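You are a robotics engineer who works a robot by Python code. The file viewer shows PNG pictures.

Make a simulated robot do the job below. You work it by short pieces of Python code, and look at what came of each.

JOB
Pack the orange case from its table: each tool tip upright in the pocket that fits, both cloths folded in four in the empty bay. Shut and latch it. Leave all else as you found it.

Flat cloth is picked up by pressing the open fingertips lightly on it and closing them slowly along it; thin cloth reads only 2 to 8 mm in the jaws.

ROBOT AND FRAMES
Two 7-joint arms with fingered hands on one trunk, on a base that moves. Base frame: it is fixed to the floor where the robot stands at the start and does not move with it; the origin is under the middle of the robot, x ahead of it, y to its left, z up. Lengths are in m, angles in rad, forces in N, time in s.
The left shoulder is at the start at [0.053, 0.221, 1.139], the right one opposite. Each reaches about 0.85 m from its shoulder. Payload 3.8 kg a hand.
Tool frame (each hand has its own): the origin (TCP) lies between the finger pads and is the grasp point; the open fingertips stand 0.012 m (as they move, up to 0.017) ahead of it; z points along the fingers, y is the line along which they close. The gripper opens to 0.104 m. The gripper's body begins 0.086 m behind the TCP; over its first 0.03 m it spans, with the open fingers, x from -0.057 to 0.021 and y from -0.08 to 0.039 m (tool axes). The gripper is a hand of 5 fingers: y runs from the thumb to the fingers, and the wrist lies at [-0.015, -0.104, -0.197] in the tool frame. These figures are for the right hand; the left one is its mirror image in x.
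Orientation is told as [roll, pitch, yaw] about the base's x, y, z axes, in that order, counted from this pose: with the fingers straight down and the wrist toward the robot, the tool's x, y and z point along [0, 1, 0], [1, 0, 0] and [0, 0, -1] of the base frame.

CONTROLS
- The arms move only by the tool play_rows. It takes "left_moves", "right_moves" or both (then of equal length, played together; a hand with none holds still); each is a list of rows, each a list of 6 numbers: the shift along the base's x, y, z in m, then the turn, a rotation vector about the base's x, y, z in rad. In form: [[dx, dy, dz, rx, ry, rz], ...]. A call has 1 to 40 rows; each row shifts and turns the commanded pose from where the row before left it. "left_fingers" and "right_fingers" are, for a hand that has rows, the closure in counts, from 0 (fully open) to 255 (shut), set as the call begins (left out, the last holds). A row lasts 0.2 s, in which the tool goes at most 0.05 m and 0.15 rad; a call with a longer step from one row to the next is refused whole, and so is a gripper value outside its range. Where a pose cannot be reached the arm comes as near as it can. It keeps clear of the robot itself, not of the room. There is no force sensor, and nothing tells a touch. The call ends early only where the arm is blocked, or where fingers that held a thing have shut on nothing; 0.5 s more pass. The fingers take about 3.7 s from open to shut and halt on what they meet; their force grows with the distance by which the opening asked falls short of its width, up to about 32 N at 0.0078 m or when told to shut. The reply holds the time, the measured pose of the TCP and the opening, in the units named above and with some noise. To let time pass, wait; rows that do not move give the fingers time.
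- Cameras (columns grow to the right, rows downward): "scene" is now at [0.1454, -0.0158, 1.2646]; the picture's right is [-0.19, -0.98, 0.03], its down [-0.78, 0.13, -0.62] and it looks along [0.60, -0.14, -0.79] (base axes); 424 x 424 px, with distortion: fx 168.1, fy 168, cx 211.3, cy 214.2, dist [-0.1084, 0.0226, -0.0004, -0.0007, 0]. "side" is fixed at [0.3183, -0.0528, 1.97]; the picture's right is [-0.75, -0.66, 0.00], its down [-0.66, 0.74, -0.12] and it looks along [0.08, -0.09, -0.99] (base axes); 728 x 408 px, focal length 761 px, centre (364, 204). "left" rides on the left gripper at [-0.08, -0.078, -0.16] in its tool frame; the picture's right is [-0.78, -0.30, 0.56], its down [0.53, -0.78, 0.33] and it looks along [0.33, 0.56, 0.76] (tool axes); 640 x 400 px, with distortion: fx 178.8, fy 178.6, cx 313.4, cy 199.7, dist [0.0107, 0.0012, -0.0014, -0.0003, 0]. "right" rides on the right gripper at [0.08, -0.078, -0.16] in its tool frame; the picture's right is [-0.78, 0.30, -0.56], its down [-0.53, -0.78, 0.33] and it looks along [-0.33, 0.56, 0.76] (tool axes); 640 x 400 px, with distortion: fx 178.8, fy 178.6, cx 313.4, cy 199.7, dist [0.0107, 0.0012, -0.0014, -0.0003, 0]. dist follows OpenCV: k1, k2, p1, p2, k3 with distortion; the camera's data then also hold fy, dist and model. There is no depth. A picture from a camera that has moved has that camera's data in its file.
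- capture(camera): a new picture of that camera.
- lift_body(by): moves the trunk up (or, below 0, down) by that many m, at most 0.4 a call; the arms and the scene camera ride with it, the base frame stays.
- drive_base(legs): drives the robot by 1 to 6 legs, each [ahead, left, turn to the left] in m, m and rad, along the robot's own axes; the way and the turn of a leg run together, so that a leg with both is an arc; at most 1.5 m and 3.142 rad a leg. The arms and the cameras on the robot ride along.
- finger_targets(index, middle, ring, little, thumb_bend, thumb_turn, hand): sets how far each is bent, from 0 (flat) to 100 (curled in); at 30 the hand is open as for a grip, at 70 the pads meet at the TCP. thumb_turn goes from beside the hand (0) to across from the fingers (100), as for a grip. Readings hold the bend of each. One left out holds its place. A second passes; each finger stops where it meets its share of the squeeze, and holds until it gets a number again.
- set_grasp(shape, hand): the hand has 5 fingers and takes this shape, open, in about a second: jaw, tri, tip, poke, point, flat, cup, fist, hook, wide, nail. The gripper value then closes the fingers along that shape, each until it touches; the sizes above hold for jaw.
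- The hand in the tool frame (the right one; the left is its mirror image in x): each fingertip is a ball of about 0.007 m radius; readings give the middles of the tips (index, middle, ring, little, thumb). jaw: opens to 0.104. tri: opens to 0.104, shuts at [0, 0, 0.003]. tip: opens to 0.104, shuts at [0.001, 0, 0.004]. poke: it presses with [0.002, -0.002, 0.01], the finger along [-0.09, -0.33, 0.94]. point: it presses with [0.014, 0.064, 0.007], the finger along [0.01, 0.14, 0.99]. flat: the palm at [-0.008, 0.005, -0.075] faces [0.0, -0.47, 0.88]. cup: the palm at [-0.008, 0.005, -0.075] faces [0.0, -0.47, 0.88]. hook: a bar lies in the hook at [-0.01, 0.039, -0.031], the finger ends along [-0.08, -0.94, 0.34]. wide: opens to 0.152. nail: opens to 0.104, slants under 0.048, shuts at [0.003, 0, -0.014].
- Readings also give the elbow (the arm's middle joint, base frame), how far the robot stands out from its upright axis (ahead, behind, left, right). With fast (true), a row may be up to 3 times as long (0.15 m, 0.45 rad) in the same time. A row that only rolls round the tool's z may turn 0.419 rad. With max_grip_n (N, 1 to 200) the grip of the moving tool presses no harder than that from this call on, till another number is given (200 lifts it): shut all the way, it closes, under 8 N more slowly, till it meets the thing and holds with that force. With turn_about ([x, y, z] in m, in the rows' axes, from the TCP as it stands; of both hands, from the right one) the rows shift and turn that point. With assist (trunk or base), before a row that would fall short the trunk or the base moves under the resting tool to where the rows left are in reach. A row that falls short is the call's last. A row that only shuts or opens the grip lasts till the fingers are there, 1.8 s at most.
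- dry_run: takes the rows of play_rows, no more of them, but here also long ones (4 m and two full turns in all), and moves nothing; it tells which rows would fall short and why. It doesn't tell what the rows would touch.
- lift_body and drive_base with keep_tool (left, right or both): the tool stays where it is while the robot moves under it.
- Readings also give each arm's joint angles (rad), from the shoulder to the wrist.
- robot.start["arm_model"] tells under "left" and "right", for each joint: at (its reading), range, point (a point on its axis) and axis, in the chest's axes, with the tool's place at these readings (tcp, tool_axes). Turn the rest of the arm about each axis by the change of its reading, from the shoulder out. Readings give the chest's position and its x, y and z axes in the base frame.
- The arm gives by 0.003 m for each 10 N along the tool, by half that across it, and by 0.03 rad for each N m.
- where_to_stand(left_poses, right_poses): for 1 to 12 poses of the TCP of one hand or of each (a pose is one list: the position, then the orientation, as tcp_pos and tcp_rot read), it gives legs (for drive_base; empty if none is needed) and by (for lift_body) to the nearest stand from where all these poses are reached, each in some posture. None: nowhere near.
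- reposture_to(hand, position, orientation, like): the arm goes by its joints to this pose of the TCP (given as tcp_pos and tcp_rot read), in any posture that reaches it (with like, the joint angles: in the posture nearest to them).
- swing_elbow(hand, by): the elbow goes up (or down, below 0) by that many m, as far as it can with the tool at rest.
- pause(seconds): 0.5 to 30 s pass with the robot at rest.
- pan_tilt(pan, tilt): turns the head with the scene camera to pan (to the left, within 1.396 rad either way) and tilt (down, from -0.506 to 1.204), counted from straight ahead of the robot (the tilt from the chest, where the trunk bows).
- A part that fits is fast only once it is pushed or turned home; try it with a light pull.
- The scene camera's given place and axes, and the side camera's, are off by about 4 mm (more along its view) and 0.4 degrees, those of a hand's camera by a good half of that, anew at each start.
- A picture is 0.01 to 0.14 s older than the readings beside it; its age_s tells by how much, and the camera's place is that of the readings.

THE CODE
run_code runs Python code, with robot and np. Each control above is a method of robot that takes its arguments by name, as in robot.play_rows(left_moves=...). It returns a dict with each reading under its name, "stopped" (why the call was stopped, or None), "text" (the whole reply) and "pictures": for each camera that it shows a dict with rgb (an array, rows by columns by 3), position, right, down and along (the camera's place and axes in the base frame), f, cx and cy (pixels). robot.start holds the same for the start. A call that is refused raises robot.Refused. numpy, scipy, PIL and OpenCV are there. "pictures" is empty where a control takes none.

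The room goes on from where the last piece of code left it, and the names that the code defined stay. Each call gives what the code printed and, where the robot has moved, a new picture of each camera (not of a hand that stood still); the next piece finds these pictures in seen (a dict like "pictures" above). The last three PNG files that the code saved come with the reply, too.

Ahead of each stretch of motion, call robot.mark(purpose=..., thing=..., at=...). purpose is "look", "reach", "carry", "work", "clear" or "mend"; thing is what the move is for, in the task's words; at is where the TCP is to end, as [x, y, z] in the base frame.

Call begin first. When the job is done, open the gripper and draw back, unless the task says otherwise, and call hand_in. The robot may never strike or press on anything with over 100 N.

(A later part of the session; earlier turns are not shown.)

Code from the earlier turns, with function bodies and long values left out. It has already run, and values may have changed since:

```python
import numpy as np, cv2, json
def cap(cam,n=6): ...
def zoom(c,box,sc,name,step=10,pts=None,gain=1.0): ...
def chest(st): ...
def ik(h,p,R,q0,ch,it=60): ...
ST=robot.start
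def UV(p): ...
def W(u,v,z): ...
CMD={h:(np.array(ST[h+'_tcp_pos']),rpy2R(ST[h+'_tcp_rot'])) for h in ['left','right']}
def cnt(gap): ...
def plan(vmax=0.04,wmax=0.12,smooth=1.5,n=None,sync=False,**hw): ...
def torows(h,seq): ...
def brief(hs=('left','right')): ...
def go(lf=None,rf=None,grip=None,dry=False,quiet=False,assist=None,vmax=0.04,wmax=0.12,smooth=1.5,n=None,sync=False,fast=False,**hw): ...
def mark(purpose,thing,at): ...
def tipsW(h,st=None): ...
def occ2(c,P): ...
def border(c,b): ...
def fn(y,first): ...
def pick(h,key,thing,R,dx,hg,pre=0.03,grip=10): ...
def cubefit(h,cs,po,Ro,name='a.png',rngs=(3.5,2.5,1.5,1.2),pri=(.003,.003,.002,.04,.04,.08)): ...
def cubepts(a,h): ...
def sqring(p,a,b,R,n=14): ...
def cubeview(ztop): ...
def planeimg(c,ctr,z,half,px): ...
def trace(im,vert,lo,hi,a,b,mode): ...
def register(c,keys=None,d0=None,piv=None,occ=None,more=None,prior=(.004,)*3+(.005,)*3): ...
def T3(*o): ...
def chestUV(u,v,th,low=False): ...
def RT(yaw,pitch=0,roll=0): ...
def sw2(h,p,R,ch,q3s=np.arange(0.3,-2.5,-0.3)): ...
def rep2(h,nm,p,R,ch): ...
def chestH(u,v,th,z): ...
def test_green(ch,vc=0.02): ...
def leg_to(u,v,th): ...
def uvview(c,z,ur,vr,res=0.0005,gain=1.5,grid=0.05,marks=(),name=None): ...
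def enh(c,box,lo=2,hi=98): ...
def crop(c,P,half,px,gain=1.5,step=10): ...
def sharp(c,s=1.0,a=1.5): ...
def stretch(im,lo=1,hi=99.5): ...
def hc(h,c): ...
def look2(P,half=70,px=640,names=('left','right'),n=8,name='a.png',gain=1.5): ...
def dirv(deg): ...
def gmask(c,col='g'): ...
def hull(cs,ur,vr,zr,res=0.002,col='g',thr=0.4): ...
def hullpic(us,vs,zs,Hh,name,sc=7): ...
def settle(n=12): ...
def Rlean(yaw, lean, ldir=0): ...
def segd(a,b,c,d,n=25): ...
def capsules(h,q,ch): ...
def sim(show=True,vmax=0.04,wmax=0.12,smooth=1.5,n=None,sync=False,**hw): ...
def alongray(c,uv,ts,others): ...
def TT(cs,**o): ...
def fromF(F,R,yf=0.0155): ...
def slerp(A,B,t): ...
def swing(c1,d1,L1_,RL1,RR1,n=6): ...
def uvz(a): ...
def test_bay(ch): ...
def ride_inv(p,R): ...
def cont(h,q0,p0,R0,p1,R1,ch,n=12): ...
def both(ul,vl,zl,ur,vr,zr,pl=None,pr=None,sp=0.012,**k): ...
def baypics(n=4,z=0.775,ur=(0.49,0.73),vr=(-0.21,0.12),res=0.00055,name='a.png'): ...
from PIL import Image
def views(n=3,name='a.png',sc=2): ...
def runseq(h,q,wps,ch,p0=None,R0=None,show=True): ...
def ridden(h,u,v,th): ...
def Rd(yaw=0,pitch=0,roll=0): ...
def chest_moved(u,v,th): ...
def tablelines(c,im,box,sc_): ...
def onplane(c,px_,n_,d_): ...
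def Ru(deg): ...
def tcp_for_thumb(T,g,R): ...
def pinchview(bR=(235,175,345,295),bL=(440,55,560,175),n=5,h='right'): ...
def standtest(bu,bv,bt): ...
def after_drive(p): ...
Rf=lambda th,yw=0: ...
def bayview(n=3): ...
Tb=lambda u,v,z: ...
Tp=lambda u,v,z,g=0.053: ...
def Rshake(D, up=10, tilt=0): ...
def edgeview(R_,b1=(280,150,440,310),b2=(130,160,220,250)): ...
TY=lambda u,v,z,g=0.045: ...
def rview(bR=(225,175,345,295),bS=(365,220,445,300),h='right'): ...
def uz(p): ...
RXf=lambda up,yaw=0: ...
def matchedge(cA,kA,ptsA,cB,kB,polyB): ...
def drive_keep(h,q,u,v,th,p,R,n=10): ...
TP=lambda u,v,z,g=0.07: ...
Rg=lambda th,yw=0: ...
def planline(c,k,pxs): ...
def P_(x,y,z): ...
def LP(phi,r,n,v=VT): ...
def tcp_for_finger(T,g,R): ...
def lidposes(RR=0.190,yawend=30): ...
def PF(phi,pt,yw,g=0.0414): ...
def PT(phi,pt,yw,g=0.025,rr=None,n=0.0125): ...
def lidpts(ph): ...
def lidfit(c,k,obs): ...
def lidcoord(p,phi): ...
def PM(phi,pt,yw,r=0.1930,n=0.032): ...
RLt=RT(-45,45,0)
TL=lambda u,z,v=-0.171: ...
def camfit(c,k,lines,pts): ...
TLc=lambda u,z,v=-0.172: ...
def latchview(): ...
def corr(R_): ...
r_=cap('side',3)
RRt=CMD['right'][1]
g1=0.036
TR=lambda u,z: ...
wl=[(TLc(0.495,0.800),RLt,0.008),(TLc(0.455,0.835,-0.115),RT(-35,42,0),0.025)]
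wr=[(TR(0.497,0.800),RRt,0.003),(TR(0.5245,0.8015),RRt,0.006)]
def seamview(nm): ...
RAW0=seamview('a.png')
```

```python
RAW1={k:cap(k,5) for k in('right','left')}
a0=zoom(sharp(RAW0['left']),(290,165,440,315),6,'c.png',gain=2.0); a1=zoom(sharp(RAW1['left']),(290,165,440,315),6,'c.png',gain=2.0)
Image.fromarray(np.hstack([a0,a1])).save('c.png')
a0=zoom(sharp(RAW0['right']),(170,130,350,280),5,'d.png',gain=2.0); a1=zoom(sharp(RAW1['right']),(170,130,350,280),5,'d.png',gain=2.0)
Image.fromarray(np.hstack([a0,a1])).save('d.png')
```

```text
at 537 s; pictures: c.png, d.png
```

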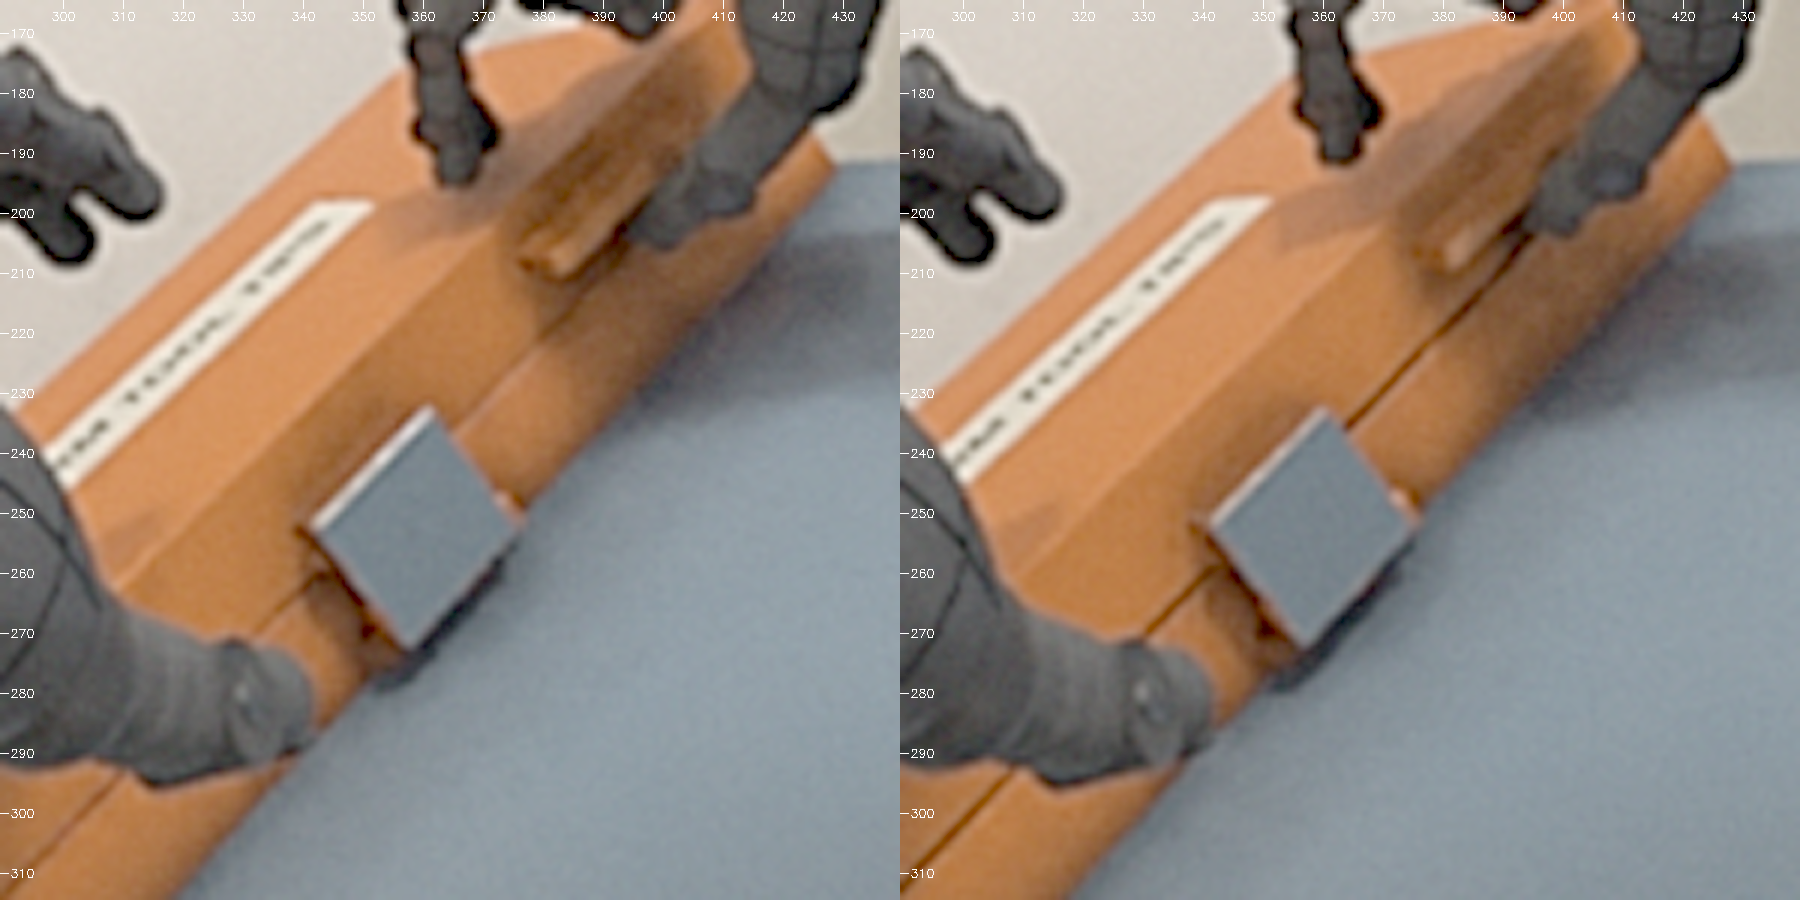

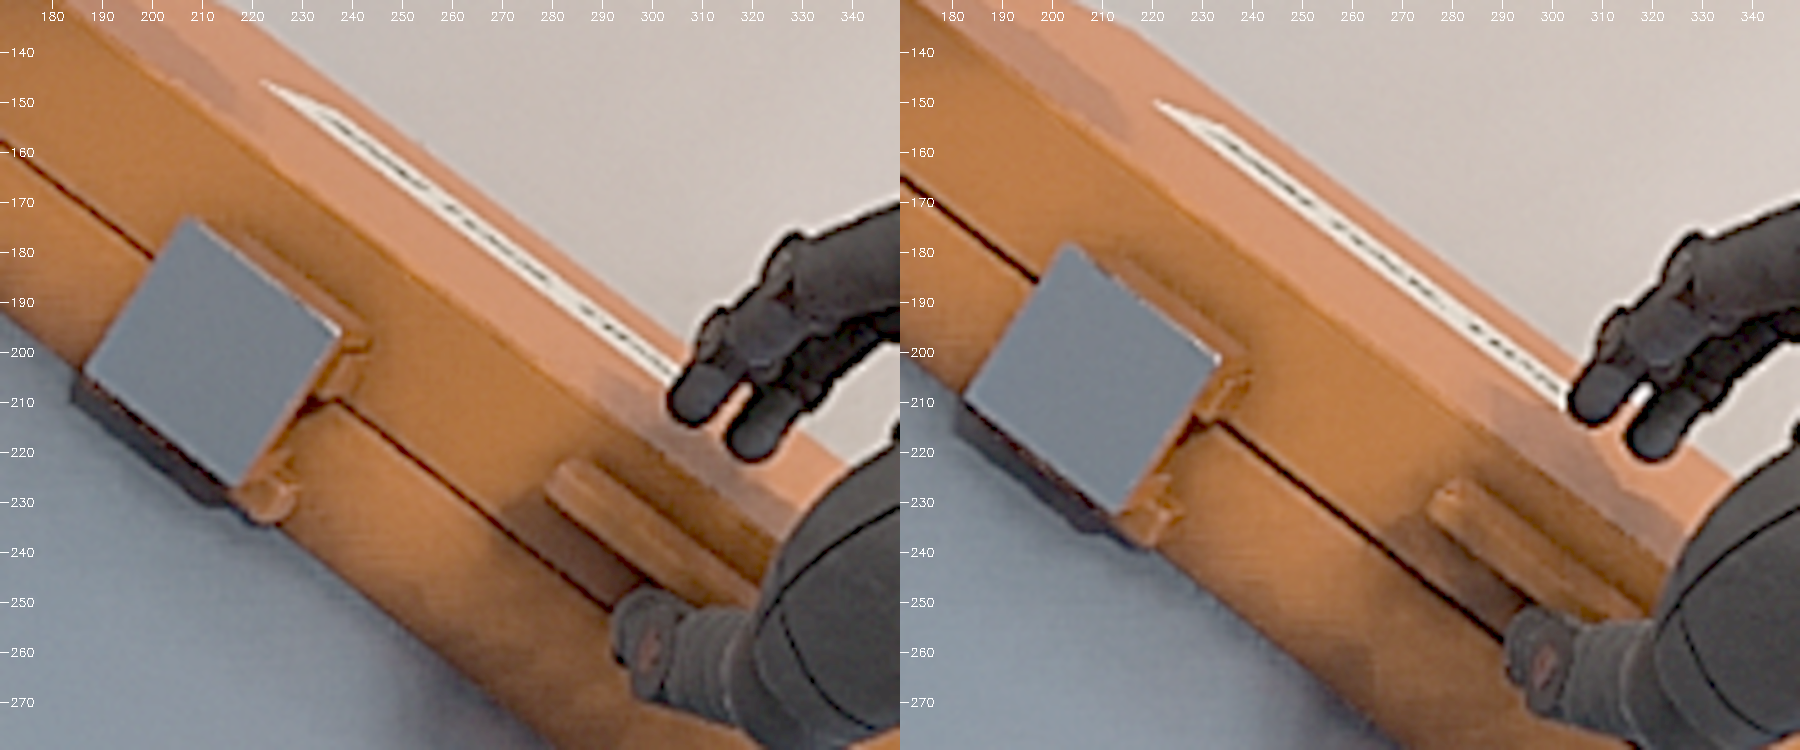

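```python
print(uz(CMD['left'][0]) if isinstance(CMD['left'],(tuple,list)) else CMD['left'])
```

```text
[ 0.472 -0.137  0.869]
at 537 s; pictures: none, as the robot has not moved
```

```python
RLn=CMD['left'][1]
print(uz(TR(0.5245,0.800)),uz(TR(0.485,0.803)))
planR1=[(TR(0.5245,0.801),RRt,0.004),(TR(0.487,0.803),RRt,0.010)]
planR2=[(W(0.44,-0.31,0.91),RRt,0.025)]
planL2=[(W(0.42,-0.09,0.92),RLn,0.025)]
_=sim(right=planR1+planR2,left=planL2,sync=True)
go(right=planR1+planR2,left=planL2,sync=True,dry=True)
```

```text
[ 0.538 -0.275  0.821] [ 0.499 -0.275  0.824]
Traceback (most recent call last):
  File "code332", line 6, in <module>
    _=sim(right=planR1+planR2,left=planL2,sync=True)
  File "code132", line 10, in sim
    seqs=plan(vmax,wmax,smooth,n,sync,**hw); N=len(next(iter(seqs.values()))); ch=chest(ST)
  File "code14", line 29, in plan
    dt=np.max([np.diff(d[2]) for d in D.values()],0); ts=np.r_[0,np.cumsum(dt)]
ValueError: setting an array element with a sequence. The requested array has an inhomogeneous shape after 1 dimensions. The detected shape was (2,) + inhomogeneous part.
at 537 s; pictures: none, as the robot has not moved
```

```python
planR=[(TR(0.5235,0.803),RRt,0.004),(TR(0.487,0.806),RRt,0.010),(W(0.44,-0.31,0.91),RRt,0.02)]
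planL=[(W(0.42,-0.09,0.92),RLn,0.008)]
_=sim(right=planR,left=planL,smooth=1.0)
go(right=planR,left=planL,smooth=1.0,dry=True)
sq=plan(0.04,0.12,1.0,None,False,right=planR,left=planL)
for p,R in sq['right']: print(uz(p))
```

```text
right N 13 err 0.0593 q [ 0.02  1.91 -0.97  2.44 -1.41 -1.19  2.63] elbow [ 0.22 -0.61] 1.19 wrist [ 0.28 -0.44] 0.91
left N 13 err 0.0030 q [ 0.51  0.84 -0.9   2.48  0.07 -0.63  0.72] elbow [0.08 0.31] 0.92 wrist [0.26 0.04] 1.0
arm-arm (0.112, 0, 'fing', 'palm') left max v 0.384 lowest over table (0.819, 2, 'right', 'wrist')
right rows 13 model err 0.0482 q [ 0.02  1.91 -0.97  2.44 -1.41 -1.19  2.63] elbow [ 0.3153 -0.5704  1.1854] max elbow v -0.613
left rows 13 model err 0.0027 q [ 0.51  0.84 -0.9   2.48  0.07 -0.63  0.72] elbow [0.0271 0.3141 0.922 ] max elbow v 0.306
['right hand would fall short: row 10, 11, 12, 13 (row 10: joint 4 at its end (1 is at the shoulder); short by 0.013 m and 0.0 rad; the last pose is in reach with the trunk moved by 0.05 m; with assist the robot looks for a place from which the rows are in reach)']
[ 0.538 -0.275  0.831]
[ 0.538 -0.275  0.827]
[ 0.534 -0.275  0.825]
[ 0.525 -0.275  0.825]
[ 0.516 -0.275  0.826]
[ 0.507 -0.275  0.827]
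[ 0.497 -0.277  0.833]
[ 0.487 -0.283  0.847]
[ 0.476 -0.289  0.861]
[ 0.466 -0.295  0.875]
[ 0.455 -0.301  0.889]
[ 0.445 -0.307  0.903]
[ 0.44 -0.31  0.91]
at 537 s; pictures: scene, side
```

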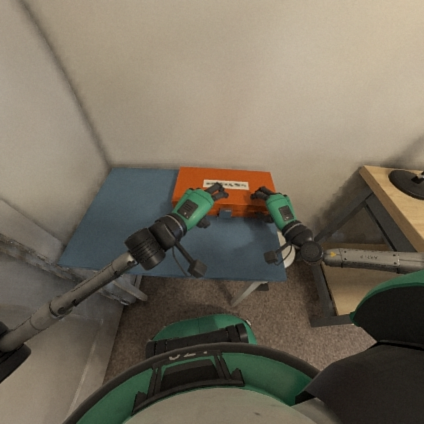

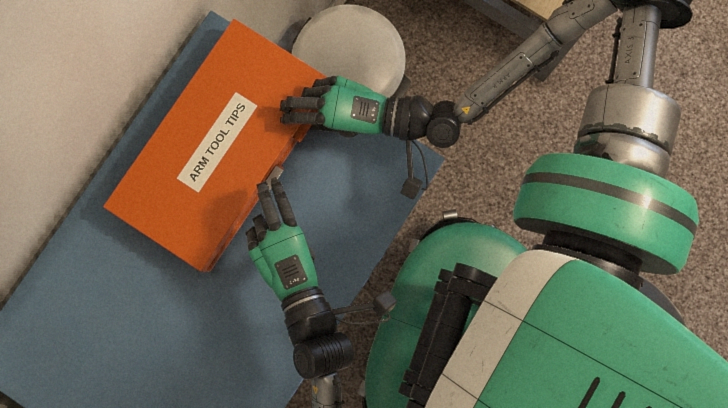

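```python
ch=chest(ST)
q0=np.array(ST['right_joint angles'])
for (u,v,z,yaw,pit) in [(0.49,-0.30,0.93,23,48),(0.49,-0.27,0.93,23,48),(0.48,-0.28,0.92,10,48),(0.47,-0.28,0.92,5,35),(0.48,-0.30,0.93,10,40),(0.50,-0.30,0.95,10,55),(0.47,-0.25,0.92,15,40),(0.46,-0.28,0.90,10,30)]:
    q=q0.copy()
    p0,R0=CMD['right']
    from scipy.spatial.transform import Rotation as Rot_, Slerp as Sl_
    s=Sl_([0,1],Rot_.from_matrix([R0,RT(yaw,pit,0)]))
    for t in np.linspace(0,1,10):
        q,ep,er,pts=ik('right',p0+(W(u,v,z)-p0)*t,s(t).as_matrix(),q,ch)
    print((u,v,z,yaw,pit),'err %.4f %.3f'%(ep,er),q.round(2),UV(pts[3]).round(2),pts[3][2].round(2))
q0=np.array(ST['left_joint angles'])
for (u,v,z,yaw,pit) in [(0.45,-0.12,0.93,-35,42),(0.46,-0.10,0.93,-25,48),(0.45,-0.10,0.92,-20,45),(0.46,-0.08,0.93,-15,50),(0.45,-0.06,0.92,-10,45)]:
    q=q0.copy()
    p0,R0=CMD['left']
    s=Sl_([0,1],Rot_.from_matrix([R0,RT(yaw,pit,0)]))
    for t in np.linspace(0,1,10):
        q,ep,er,pts=ik('left',p0+(W(u,v,z)-p0)*t,s(t).as_matrix(),q,ch)
    print((u,v,z,yaw,pit),'err %.4f %.3f'%(ep,er),q.round(2),UV(pts[3]).round(2),pts[3][2].round(2))
print([ (j['range']) for j in robot.start['arm_model']['right']['joints']] if 'joints' in robot.start['arm_model']['right'] else robot.start['arm_model']['right'].keys())
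```

```text
(0.49, -0.3, 0.93, 23, 48) err 0.0309 0.061 [ 0.37  1.89 -1.01  2.48 -1.15 -0.91  2.52] [ 0.2  -0.62] 1.19
(0.49, -0.27, 0.93, 23, 48) err 0.0351 0.063 [ 0.35  1.74 -0.94  2.49 -1.03 -0.89  2.32] [ 0.21 -0.62] 1.15
(0.48, -0.28, 0.92, 10, 48) err 0.0517 0.086 [ 0.12  1.46 -0.82  2.48 -0.97 -1.18  2.  ] [ 0.21 -0.62] 1.06
(0.47, -0.28, 0.92, 5, 35) err 0.0874 0.049 [ 0.31  1.26 -0.75  2.47 -0.42 -1.21  1.58] [ 0.23 -0.6 ] 1.01
(0.48, -0.3, 0.93, 10, 40) err 0.0778 0.104 [ 0.3   1.7  -0.86  2.46 -0.74 -0.96  2.16] [ 0.21 -0.62] 1.13
(0.5, -0.3, 0.95, 10, 55) err 0.0460 0.084 [ 0.21  1.61 -0.87  2.46 -1.04 -1.21  2.19] [ 0.22 -0.62] 1.1
(0.47, -0.25, 0.92, 15, 40) err 0.0772 0.094 [ 0.19  1.39 -0.75  2.45 -0.73 -0.96  1.84] [ 0.22 -0.61] 1.04
(0.46, -0.28, 0.9, 10, 30) err 0.0860 0.054 [ 0.36  1.52 -0.79  2.47 -0.28 -0.94  1.72] [ 0.22 -0.62] 1.08
(0.45, -0.12, 0.93, -35, 42) err 0.0000 0.000 [ 0.63  0.68 -0.96  2.39  0.1  -0.72  0.68] [0.12 0.28] 0.91
(0.46, -0.1, 0.93, -25, 48) err 0.0000 0.000 [ 0.4   0.59 -0.87  2.4  -0.24 -0.71  0.75] [0.08 0.25] 0.87
(0.45, -0.1, 0.92, -20, 45) err 0.0000 0.000 [ 0.35  0.53 -0.9   2.43 -0.34 -0.85  0.75] [0.07 0.23] 0.86
(0.46, -0.08, 0.93, -15, 50) err 0.0000 0.000 [ 0.24  0.5  -0.83  2.42 -0.5  -0.78  0.8 ] [0.05 0.21] 0.85
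(0.45, -0.06, 0.92, -10, 45) err 0.0000 0.000 [ 0.24  0.52 -0.84  2.47 -0.5  -0.94  0.8 ] [0.04 0.22] 0.85
dict_keys(['at', 'range', 'point', 'axis', 'slides', 'tcp', 'tool_axes'])
at 537 s; pictures: none, as the robot has not moved
```

```python
q0=np.array(ST['right_joint angles'])
print(robot.start['arm_model']['right']['range'])
res=[]
for u in (0.47,0.49,0.51):
  for v in (-0.33,-0.37,-0.41):
    for z in (0.88,0.91):
      for yaw in (23,35):
        for pit in (48,62):
          q=q0.copy(); p0,R0=TR(0.487,0.806),RRt
          s=Sl_([0,1],Rot_.from_matrix([R0,RT(yaw,pit,0)]))
          for t in np.linspace(0,1,5):
              q,ep,er,pts=ik('right',p0+(W(u,v,z)-p0)*t,s(t).as_matrix(),q,ch)
          if ep<0.002 and er<0.01: res.append(((u,v,z,yaw,pit),q.round(2),UV(pts[3]).round(2),round(pts[3][2],2),round(float(np.abs(q-q0).sum()),2)))
for r_ in sorted(res,key=lambda a:a[-1]): print(r_)
q=q0.copy(); q,ep,er,pts=ik('right',TR(0.487,0.806),RRt,q,ch); print(q.round(2),ep,er)
```

```text
[[-1.15192, 2.96706], [-0.40143, 2.56563], [-2.56563, 2.56563], [0.03491, 2.51327], [-2.86234, 2.86234], [-2.00713, 2.00713], [-3.00197, 3.00197]]
((0.51, -0.33, 0.88, 23, 48), array([ 0.48,  1.84, -1.19,  2.43, -1.18, -0.91,  2.48]), array([ 0.19, -0.62]), np.float64(1.17), 0.95)
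((0.49, -0.33, 0.88, 23, 48), array([ 0.45,  1.87, -1.23,  2.48, -1.22, -0.96,  2.49]), array([ 0.19, -0.62]), np.float64(1.18), 1.2)
((0.51, -0.37, 0.88, 23, 48), array([ 0.46,  1.94, -1.23,  2.38, -1.31, -0.92,  2.68]), array([ 0.18, -0.62]), np.float64(1.19), 1.4)
((0.51, -0.33, 0.88, 23, 62), array([ 0.42,  1.69, -1.25,  2.3 , -1.45, -1.16,  2.57]), array([ 0.2 , -0.63]), np.float64(1.12), 1.41)
((0.51, -0.33, 0.91, 23, 62), array([ 0.45,  1.78, -1.23,  2.38, -1.4 , -1.14,  2.57]), array([ 0.2 , -0.63]), np.float64(1.15), 1.47)
((0.51, -0.37, 0.91, 23, 48), array([ 0.51,  2.04, -1.2 ,  2.44, -1.27, -0.89,  2.72]), array([ 0.17, -0.61]), np.float64(1.22), 1.47)
((0.49, -0.33, 0.88, 23, 62), array([ 0.39,  1.71, -1.28,  2.34, -1.48, -1.22,  2.55]), array([ 0.2 , -0.63]), np.float64(1.13), 1.6)
((0.51, -0.33, 0.88, 35, 48), array([ 0.49,  1.88, -1.17,  2.32, -1.53, -0.77,  2.84]), array([ 0.19, -0.62]), np.float64(1.18), 1.63)
((0.49, -0.37, 0.88, 23, 48), array([ 0.44,  1.97, -1.26,  2.42, -1.34, -0.98,  2.69]), array([ 0.18, -0.62]), np.float64(1.2), 1.64)
((0.49, -0.33, 0.91, 23, 62), array([ 0.42,  1.81, -1.26,  2.43, -1.43, -1.2 ,  2.56]), array([ 0.2 , -0.63]), np.float64(1.16), 1.68)
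((0.49, -0.33, 0.88, 35, 48), array([ 0.46,  1.92, -1.21,  2.37, -1.55, -0.83,  2.82]), array([ 0.18, -0.62]), np.float64(1.19), 1.72)
((0.49, -0.37, 0.91, 23, 48), array([ 0.48,  2.08, -1.24,  2.49, -1.31, -0.95,  2.73]), array([ 0.17, -0.61]), np.float64(1.23), 1.73)
((0.51, -0.37, 0.88, 23, 62), array([ 0.4 ,  1.77, -1.27,  2.25, -1.52, -1.2 ,  2.72]), array([ 0.2 , -0.63]), np.float64(1.15), 1.78)
((0.51, -0.41, 0.88, 23, 48), array([ 0.44,  2.01, -1.26,  2.31, -1.43, -0.95,  2.87]), array([ 0.18, -0.62]), np.float64(1.21), 1.78)
((0.47, -0.33, 0.88, 23, 62), array([ 0.36,  1.73, -1.31,  2.38, -1.52, -1.27,  2.54]), array([ 0.2 , -0.63]), np.float64(1.14), 1.8)
((0.51, -0.37, 0.91, 23, 62), array([ 0.43,  1.87, -1.26,  2.33, -1.48, -1.18,  2.73]), array([ 0.19, -0.62]), np.float64(1.18), 1.82)
((0.51, -0.33, 0.91, 35, 62), array([ 0.46,  1.83, -1.21,  2.27, -1.67, -1.04,  2.88]), array([ 0.19, -0.63]), np.float64(1.16), 1.84)
((0.51, -0.33, 0.91, 35, 48), array([ 0.52,  1.97, -1.15,  2.38, -1.5 , -0.74,  2.88]), array([ 0.18, -0.62]), np.float64(1.2), 1.85)
((0.47, -0.33, 0.88, 35, 48), array([ 0.43,  1.96, -1.24,  2.42, -1.57, -0.89,  2.8 ]), array([ 0.18, -0.62]), np.float64(1.2), 1.86)
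((0.49, -0.33, 0.91, 35, 48), array([ 0.5 ,  2.02, -1.18,  2.44, -1.52, -0.8 ,  2.87]), array([ 0.17, -0.61]), np.float64(1.22), 1.86)
((0.47, -0.37, 0.88, 23, 48), array([ 0.41,  2.01, -1.3 ,  2.46, -1.38, -1.04,  2.69]), array([ 0.18, -0.62]), np.float64(1.21), 1.88)
((0.51, -0.41, 0.91, 23, 48), array([ 0.48,  2.11, -1.24,  2.37, -1.41, -0.92,  2.91]), array([ 0.16, -0.61]), np.float64(1.24), 1.88)
((0.47, -0.33, 0.91, 23, 62), array([ 0.39,  1.84, -1.3 ,  2.47, -1.47, -1.26,  2.55]), array([ 0.19, -0.62]), np.float64(1.17), 1.9)
((0.51, -0.33, 0.88, 35, 62), array([ 0.43,  1.73, -1.23,  2.2 , -1.71, -1.06,  2.86]), array([ 0.2 , -0.63]), np.float64(1.14), 1.92)
((0.49, -0.37, 0.88, 23, 62), array([ 0.38,  1.8 , -1.31,  2.29, -1.54, -1.26,  2.7 ]), array([ 0.2 , -0.63]), np.float64(1.16), 1.93)
((0.47, -0.33, 0.91, 35, 48), array([ 0.47,  2.07, -1.22,  2.48, -1.54, -0.86,  2.86]), array([ 0.17, -0.61]), np.float64(1.23), 1.98)
((0.49, -0.33, 0.88, 35, 62), array([ 0.4 ,  1.76, -1.26,  2.24, -1.72, -1.11,  2.84]), array([ 0.2 , -0.63]), np.float64(1.15), 2.0)
((0.49, -0.41, 0.88, 23, 48), array([ 0.42,  2.04, -1.3 ,  2.35, -1.46, -1.01,  2.86]), array([ 0.18, -0.61]), np.float64(1.22), 2.01)
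((0.49, -0.33, 0.91, 35, 62), array([ 0.43,  1.86, -1.24,  2.32, -1.68, -1.1 ,  2.86]), array([ 0.19, -0.62]), np.float64(1.17), 2.03)
((0.49, -0.37, 0.91, 23, 62), array([ 0.41,  1.9 , -1.3 ,  2.37, -1.5 , -1.24,  2.72]), array([ 0.19, -0.62]), np.float64(1.18), 2.04)
((0.47, -0.33, 0.88, 35, 62), array([ 0.38,  1.79, -1.29,  2.28, -1.74, -1.16,  2.81]), array([ 0.2 , -0.63]), np.float64(1.15), 2.11)
((0.47, -0.37, 0.88, 23, 62), array([ 0.35,  1.82, -1.34,  2.33, -1.57, -1.31,  2.69]), array([ 0.2 , -0.63]), np.float64(1.16), 2.13)
((0.49, -0.41, 0.91, 23, 48), array([ 0.46,  2.15, -1.28,  2.41, -1.44, -0.98,  2.91]), array([ 0.16, -0.6 ]), np.float64(1.25), 2.13)
((0.51, -0.41, 0.91, 23, 62), array([ 0.42,  1.94, -1.29,  2.26, -1.54, -1.22,  2.88]), array([ 0.18, -0.62]), np.float64(1.19), 2.15)
((0.51, -0.41, 0.88, 23, 62), array([ 0.39,  1.84, -1.3 ,  2.18, -1.57, -1.24,  2.86]), array([ 0.19, -0.62]), np.float64(1.17), 2.19)
((0.47, -0.33, 0.91, 35, 62), array([ 0.4 ,  1.9 , -1.28,  2.36, -1.7 , -1.15,  2.83]), array([ 0.19, -0.62]), np.float64(1.18), 2.23)
((0.47, -0.41, 0.88, 23, 48), array([ 0.39,  2.08, -1.34,  2.39, -1.49, -1.07,  2.86]), array([ 0.17, -0.61]), np.float64(1.23), 2.24)
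((0.47, -0.37, 0.91, 23, 62), array([ 0.38,  1.93, -1.34,  2.41, -1.54, -1.3 ,  2.71]), array([ 0.19, -0.62]), np.float64(1.19), 2.25)
((0.47, -0.37, 0.88, 35, 48), array([ 0.41,  2.03, -1.27,  2.34, -1.69, -0.96,  2.97]), array([ 0.18, -0.61]), np.float64(1.22), 2.27)
((0.49, -0.41, 0.88, 23, 62), array([ 0.36,  1.87, -1.34,  2.22, -1.59, -1.3 ,  2.84]), array([ 0.19, -0.62]), np.float64(1.17), 2.31)
((0.49, -0.41, 0.91, 23, 62), array([ 0.4 ,  1.97, -1.33,  2.3 , -1.57, -1.28,  2.87]), array([ 0.18, -0.62]), np.float64(1.2), 2.33)
((0.47, -0.41, 0.91, 23, 48), array([ 0.43,  2.19, -1.33,  2.45, -1.48, -1.05,  2.91]), array([ 0.16, -0.6 ]), np.float64(1.26), 2.38)
((0.47, -0.41, 0.88, 23, 62), array([ 0.34,  1.89, -1.38,  2.25, -1.62, -1.36,  2.83]), array([ 0.19, -0.62]), np.float64(1.18), 2.42)
((0.49, -0.37, 0.88, 35, 62), array([ 0.39,  1.83, -1.29,  2.17, -1.78, -1.18,  2.97]), array([ 0.19, -0.62]), np.float64(1.16), 2.44)
((0.47, -0.37, 0.88, 35, 62), array([ 0.36,  1.86, -1.32,  2.21, -1.79, -1.24,  2.94]), array([ 0.19, -0.62]), np.float64(1.17), 2.53)
((0.47, -0.41, 0.91, 23, 62), array([ 0.37,  2.  , -1.37,  2.33, -1.59, -1.34,  2.86]), array([ 0.18, -0.62]), np.float64(1.21), 2.54)
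((0.47, -0.37, 0.91, 35, 62), array([ 0.19,  1.99, -1.16,  2.29, -1.72, -1.3 ,  2.96]), array([ 0.2 , -0.61]), np.float64(1.21), 2.65)
((0.51, -0.37, 0.88, 35, 62), array([ 0.01,  1.85, -0.91,  2.13, -1.7 , -1.23,  2.98]), array([ 0.22, -0.62]), np.float64(1.17), 2.99)
((0.49, -0.37, 0.91, 35, 62), array([ 0.02,  2.01, -0.97,  2.25, -1.65, -1.32,  2.97]), array([ 0.22, -0.6 ]), np.float64(1.21), 3.0)
[ 0.44  1.53 -1.22  2.36 -1.15 -0.96  2.22] 3.212003621813029e-08 1.108428777290805e-07
at 537 s; pictures: none, as the robot has not moved
```

```python
planR=[(TR(0.5235,0.803),RRt,0.004),(TR(0.487,0.806),RRt,0.010),(W(0.485,-0.325,0.90),RT(23,61,0),0.014)]
planL=[(W(0.45,-0.10,0.925),RT(-22,46,0),0.006)]
_=sim(right=planR,left=planL,smooth=1.0)
sq=plan(0.04,0.12,1.0,None,False,right=planR,left=planL)
dr=robot.dry_run(**{h+'_moves':torows(h,s[:40]) for h,s in sq.items()})
print([l for l in dr['text'].split('\n') if 'fingertips' not in l])
if 'fall short' not in dr['text']:
    mark('clear','orange case',W(0.485,-0.325,0.90))
    go(right=planR,left=planL,lf=0,rf=0,smooth=1.0)
    print([uz(p).tolist() for p in tipsW('right')],[uz(p).tolist() for p in tipsW('left')])
```

```text
right N 14 err 0.0000 q [ 0.41  1.78 -1.27  2.43 -1.43 -1.2   2.53] elbow [ 0.2  -0.63] 1.15 wrist [ 0.29 -0.43] 0.9
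left N 14 err 0.0000 q [ 0.36  0.56 -0.89  2.43 -0.3  -0.81  0.75] elbow [0.07 0.24] 0.86 wrist [ 0.26 -0.01] 0.99
arm-arm (0.112, 0, 'fing', 'palm') left max v 0.330 lowest over table (0.819, 2, 'right', 'wrist')
['every row is in reach']
right tcp [ 0.5298 -0.2448  0.8997] uv [ 0.485  -0.3247] rpy [ -0.4 -61.   32.6] err mm [-0.1  0.3 -0.3] gap 0.0959 elb [ 0.2931 -0.5869  1.151 ] v=-0.626 q [0.396, 1.782, -1.262, 2.424, -1.436, -1.197, 2.532]
left tcp [ 0.4627 -0.0283  0.9242] uv [ 0.4526 -0.1003] rpy [  0.2 -45.9 -13.1] err mm [ 2.6  0.1 -0.8] gap 0.0968 elb [0.0361 0.2461 0.8662] v=0.237 q [0.375, 0.562, -0.895, 2.423, -0.298, -0.812, 0.757]
t 540.5 chest [0.0663, -0.1259, 1.1234] base [0.0485, -0.1297, 0.377] stopped: None
[[0.454, -0.306, 0.946], [0.464, -0.317, 0.955], [0.466, -0.382, 0.893], [0.469, -0.394, 0.896], [0.516, -0.334, 0.849]] [[0.456, -0.086, 0.981], [0.457, -0.07, 0.975], [0.396, -0.081, 0.909], [0.391, -0.072, 0.903], [0.454, -0.123, 0.869]]
at 541 s; pictures: scene, right, left, side
```

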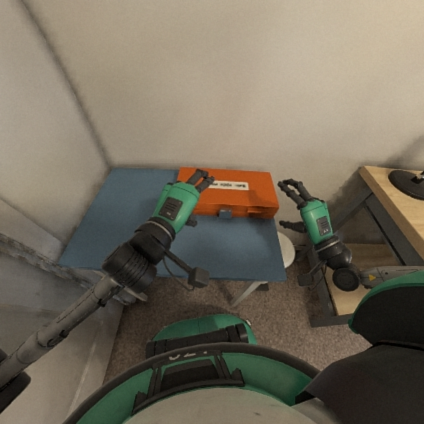

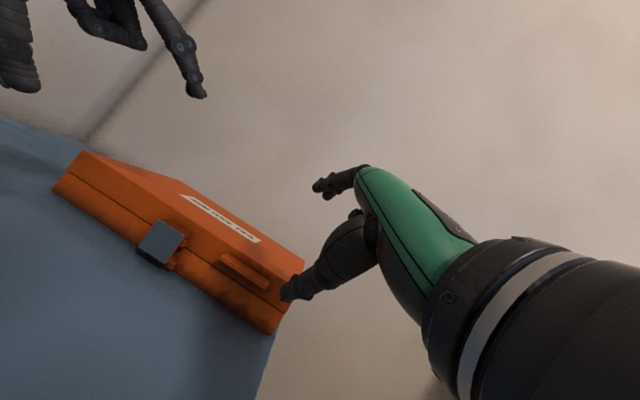

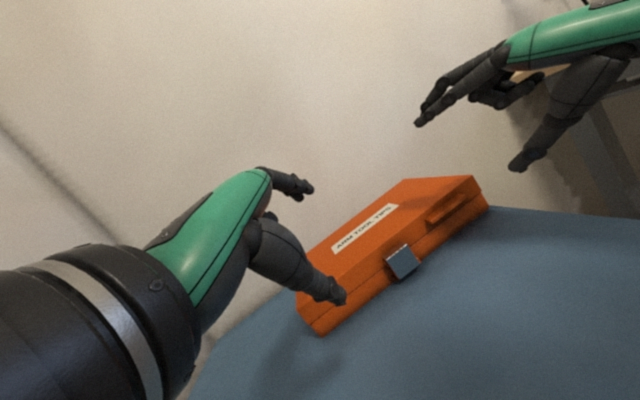

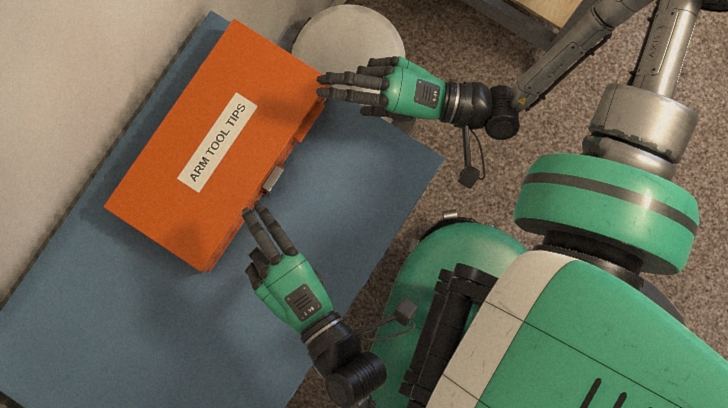

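```python
Rref=np.array([[0,1,0],[1,0,0],[0,0,-1.]]).T
for h_ in('right','left'):
    ks=[k for k in ST if k.startswith(h_)]
    if h_=='right': print(ks)
F={k:cap(k,5) for k in('right','left')}
a1=zoom(sharp(F['right']),(45,140,315,345),4,'e.png',gain=2.0); a2=zoom(sharp(F['left']),(280,150,550,355),4,'e.png',gain=1.5)
Image.fromarray(np.hstack([a1,a2])).save('e.png')
s0=robot.start['pictures']['side']['rgb']; s1=seen['side']['rgb']
Image.fromarray(np.vstack([s0,s1]).astype(np.uint8)).resize((1092,1224)).save('f.png')
```

```text
['right_tcp_pos', 'right_tcp_rot', 'right_finger_gap', 'right_shape', 'right_bend', 'right_fingertips', 'right_joint angles', 'right_elbow', "right joints allow a turn about the tool's z of"]
at 545 s; pictures: f.png
```

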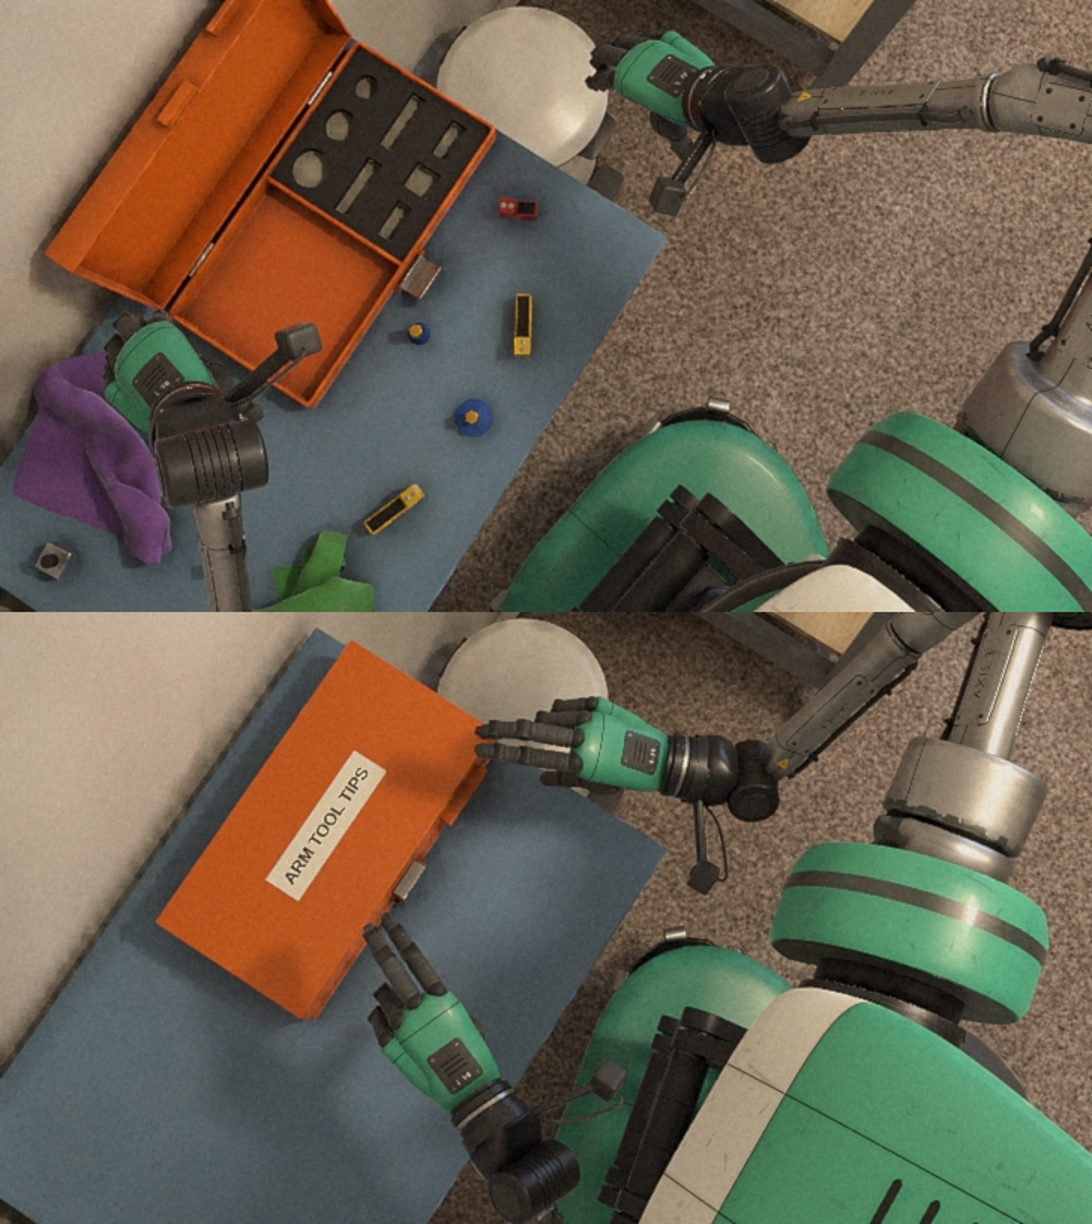

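```python
R0=Rref.copy()
for h_ in('right','left'): print(h_,ST[h_+'_finger_gap'],[uz(p_).tolist() for p_ in tipsW(h_)])
a1=zoom(sharp(F['right']),(110,190,290,335),5,'g.png',gain=2.0); a2=zoom(sharp(F['left']),(320,165,500,310),5,'g.png',gain=1.5)
Image.fromarray(np.hstack([a1,a2])).save('g.png')
```

```text
right 0.0959 [[0.51, -0.304, 0.949], [0.518, -0.319, 0.949], [0.448, -0.367, 0.92], [0.447, -0.38, 0.922], [0.46, -0.336, 0.846]]
left 0.0968 [[0.489, -0.124, 0.964], [0.496, -0.109, 0.963], [0.42, -0.06, 0.958], [0.419, -0.048, 0.96], [0.415, -0.085, 0.88]]
at 545 s; pictures: g.png
```

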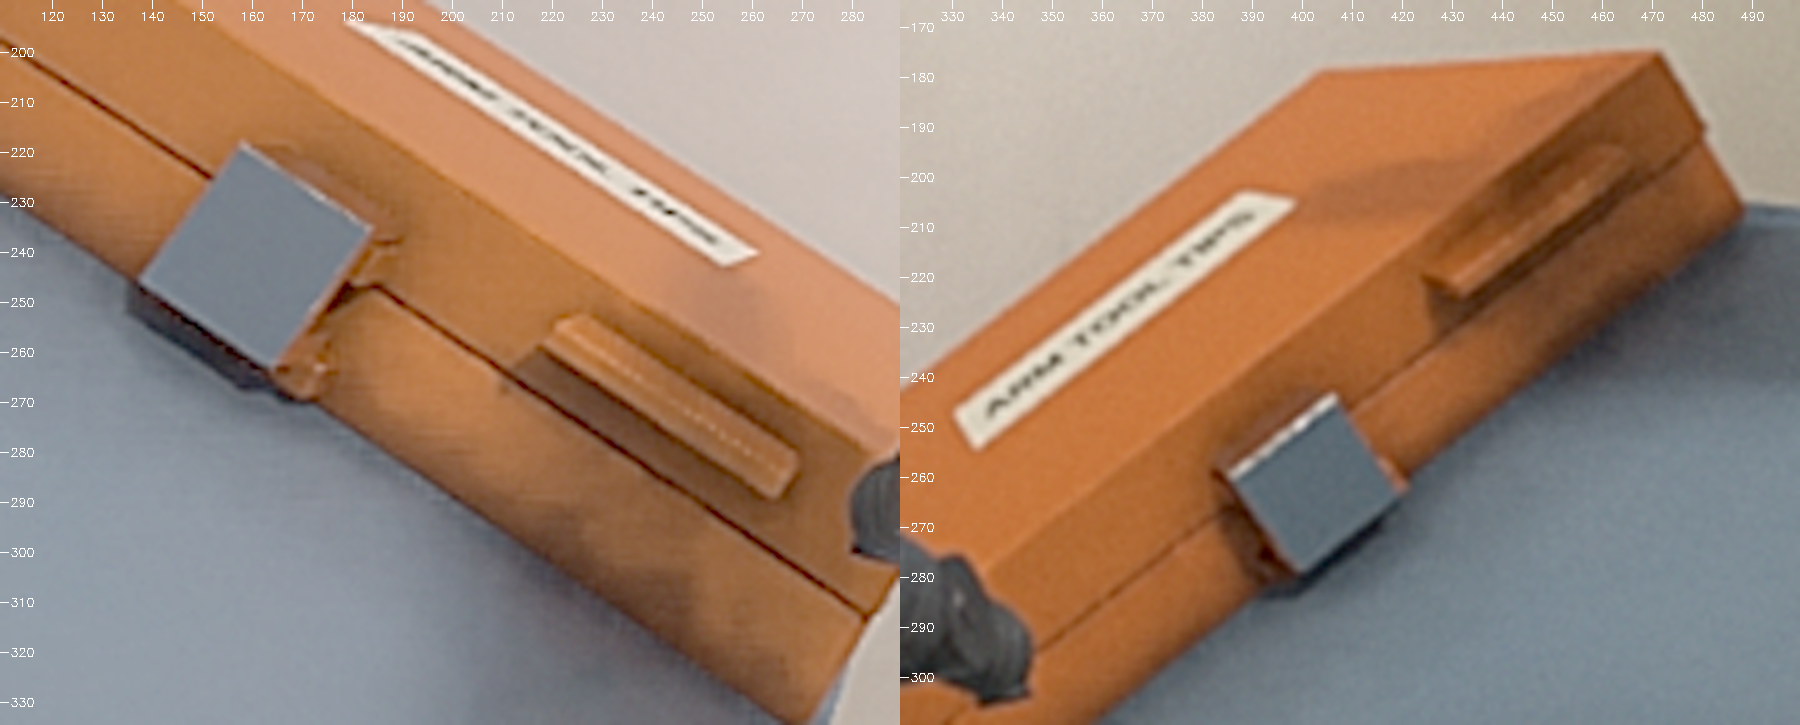

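Request:
hand_in()

```text
Handed in.
```

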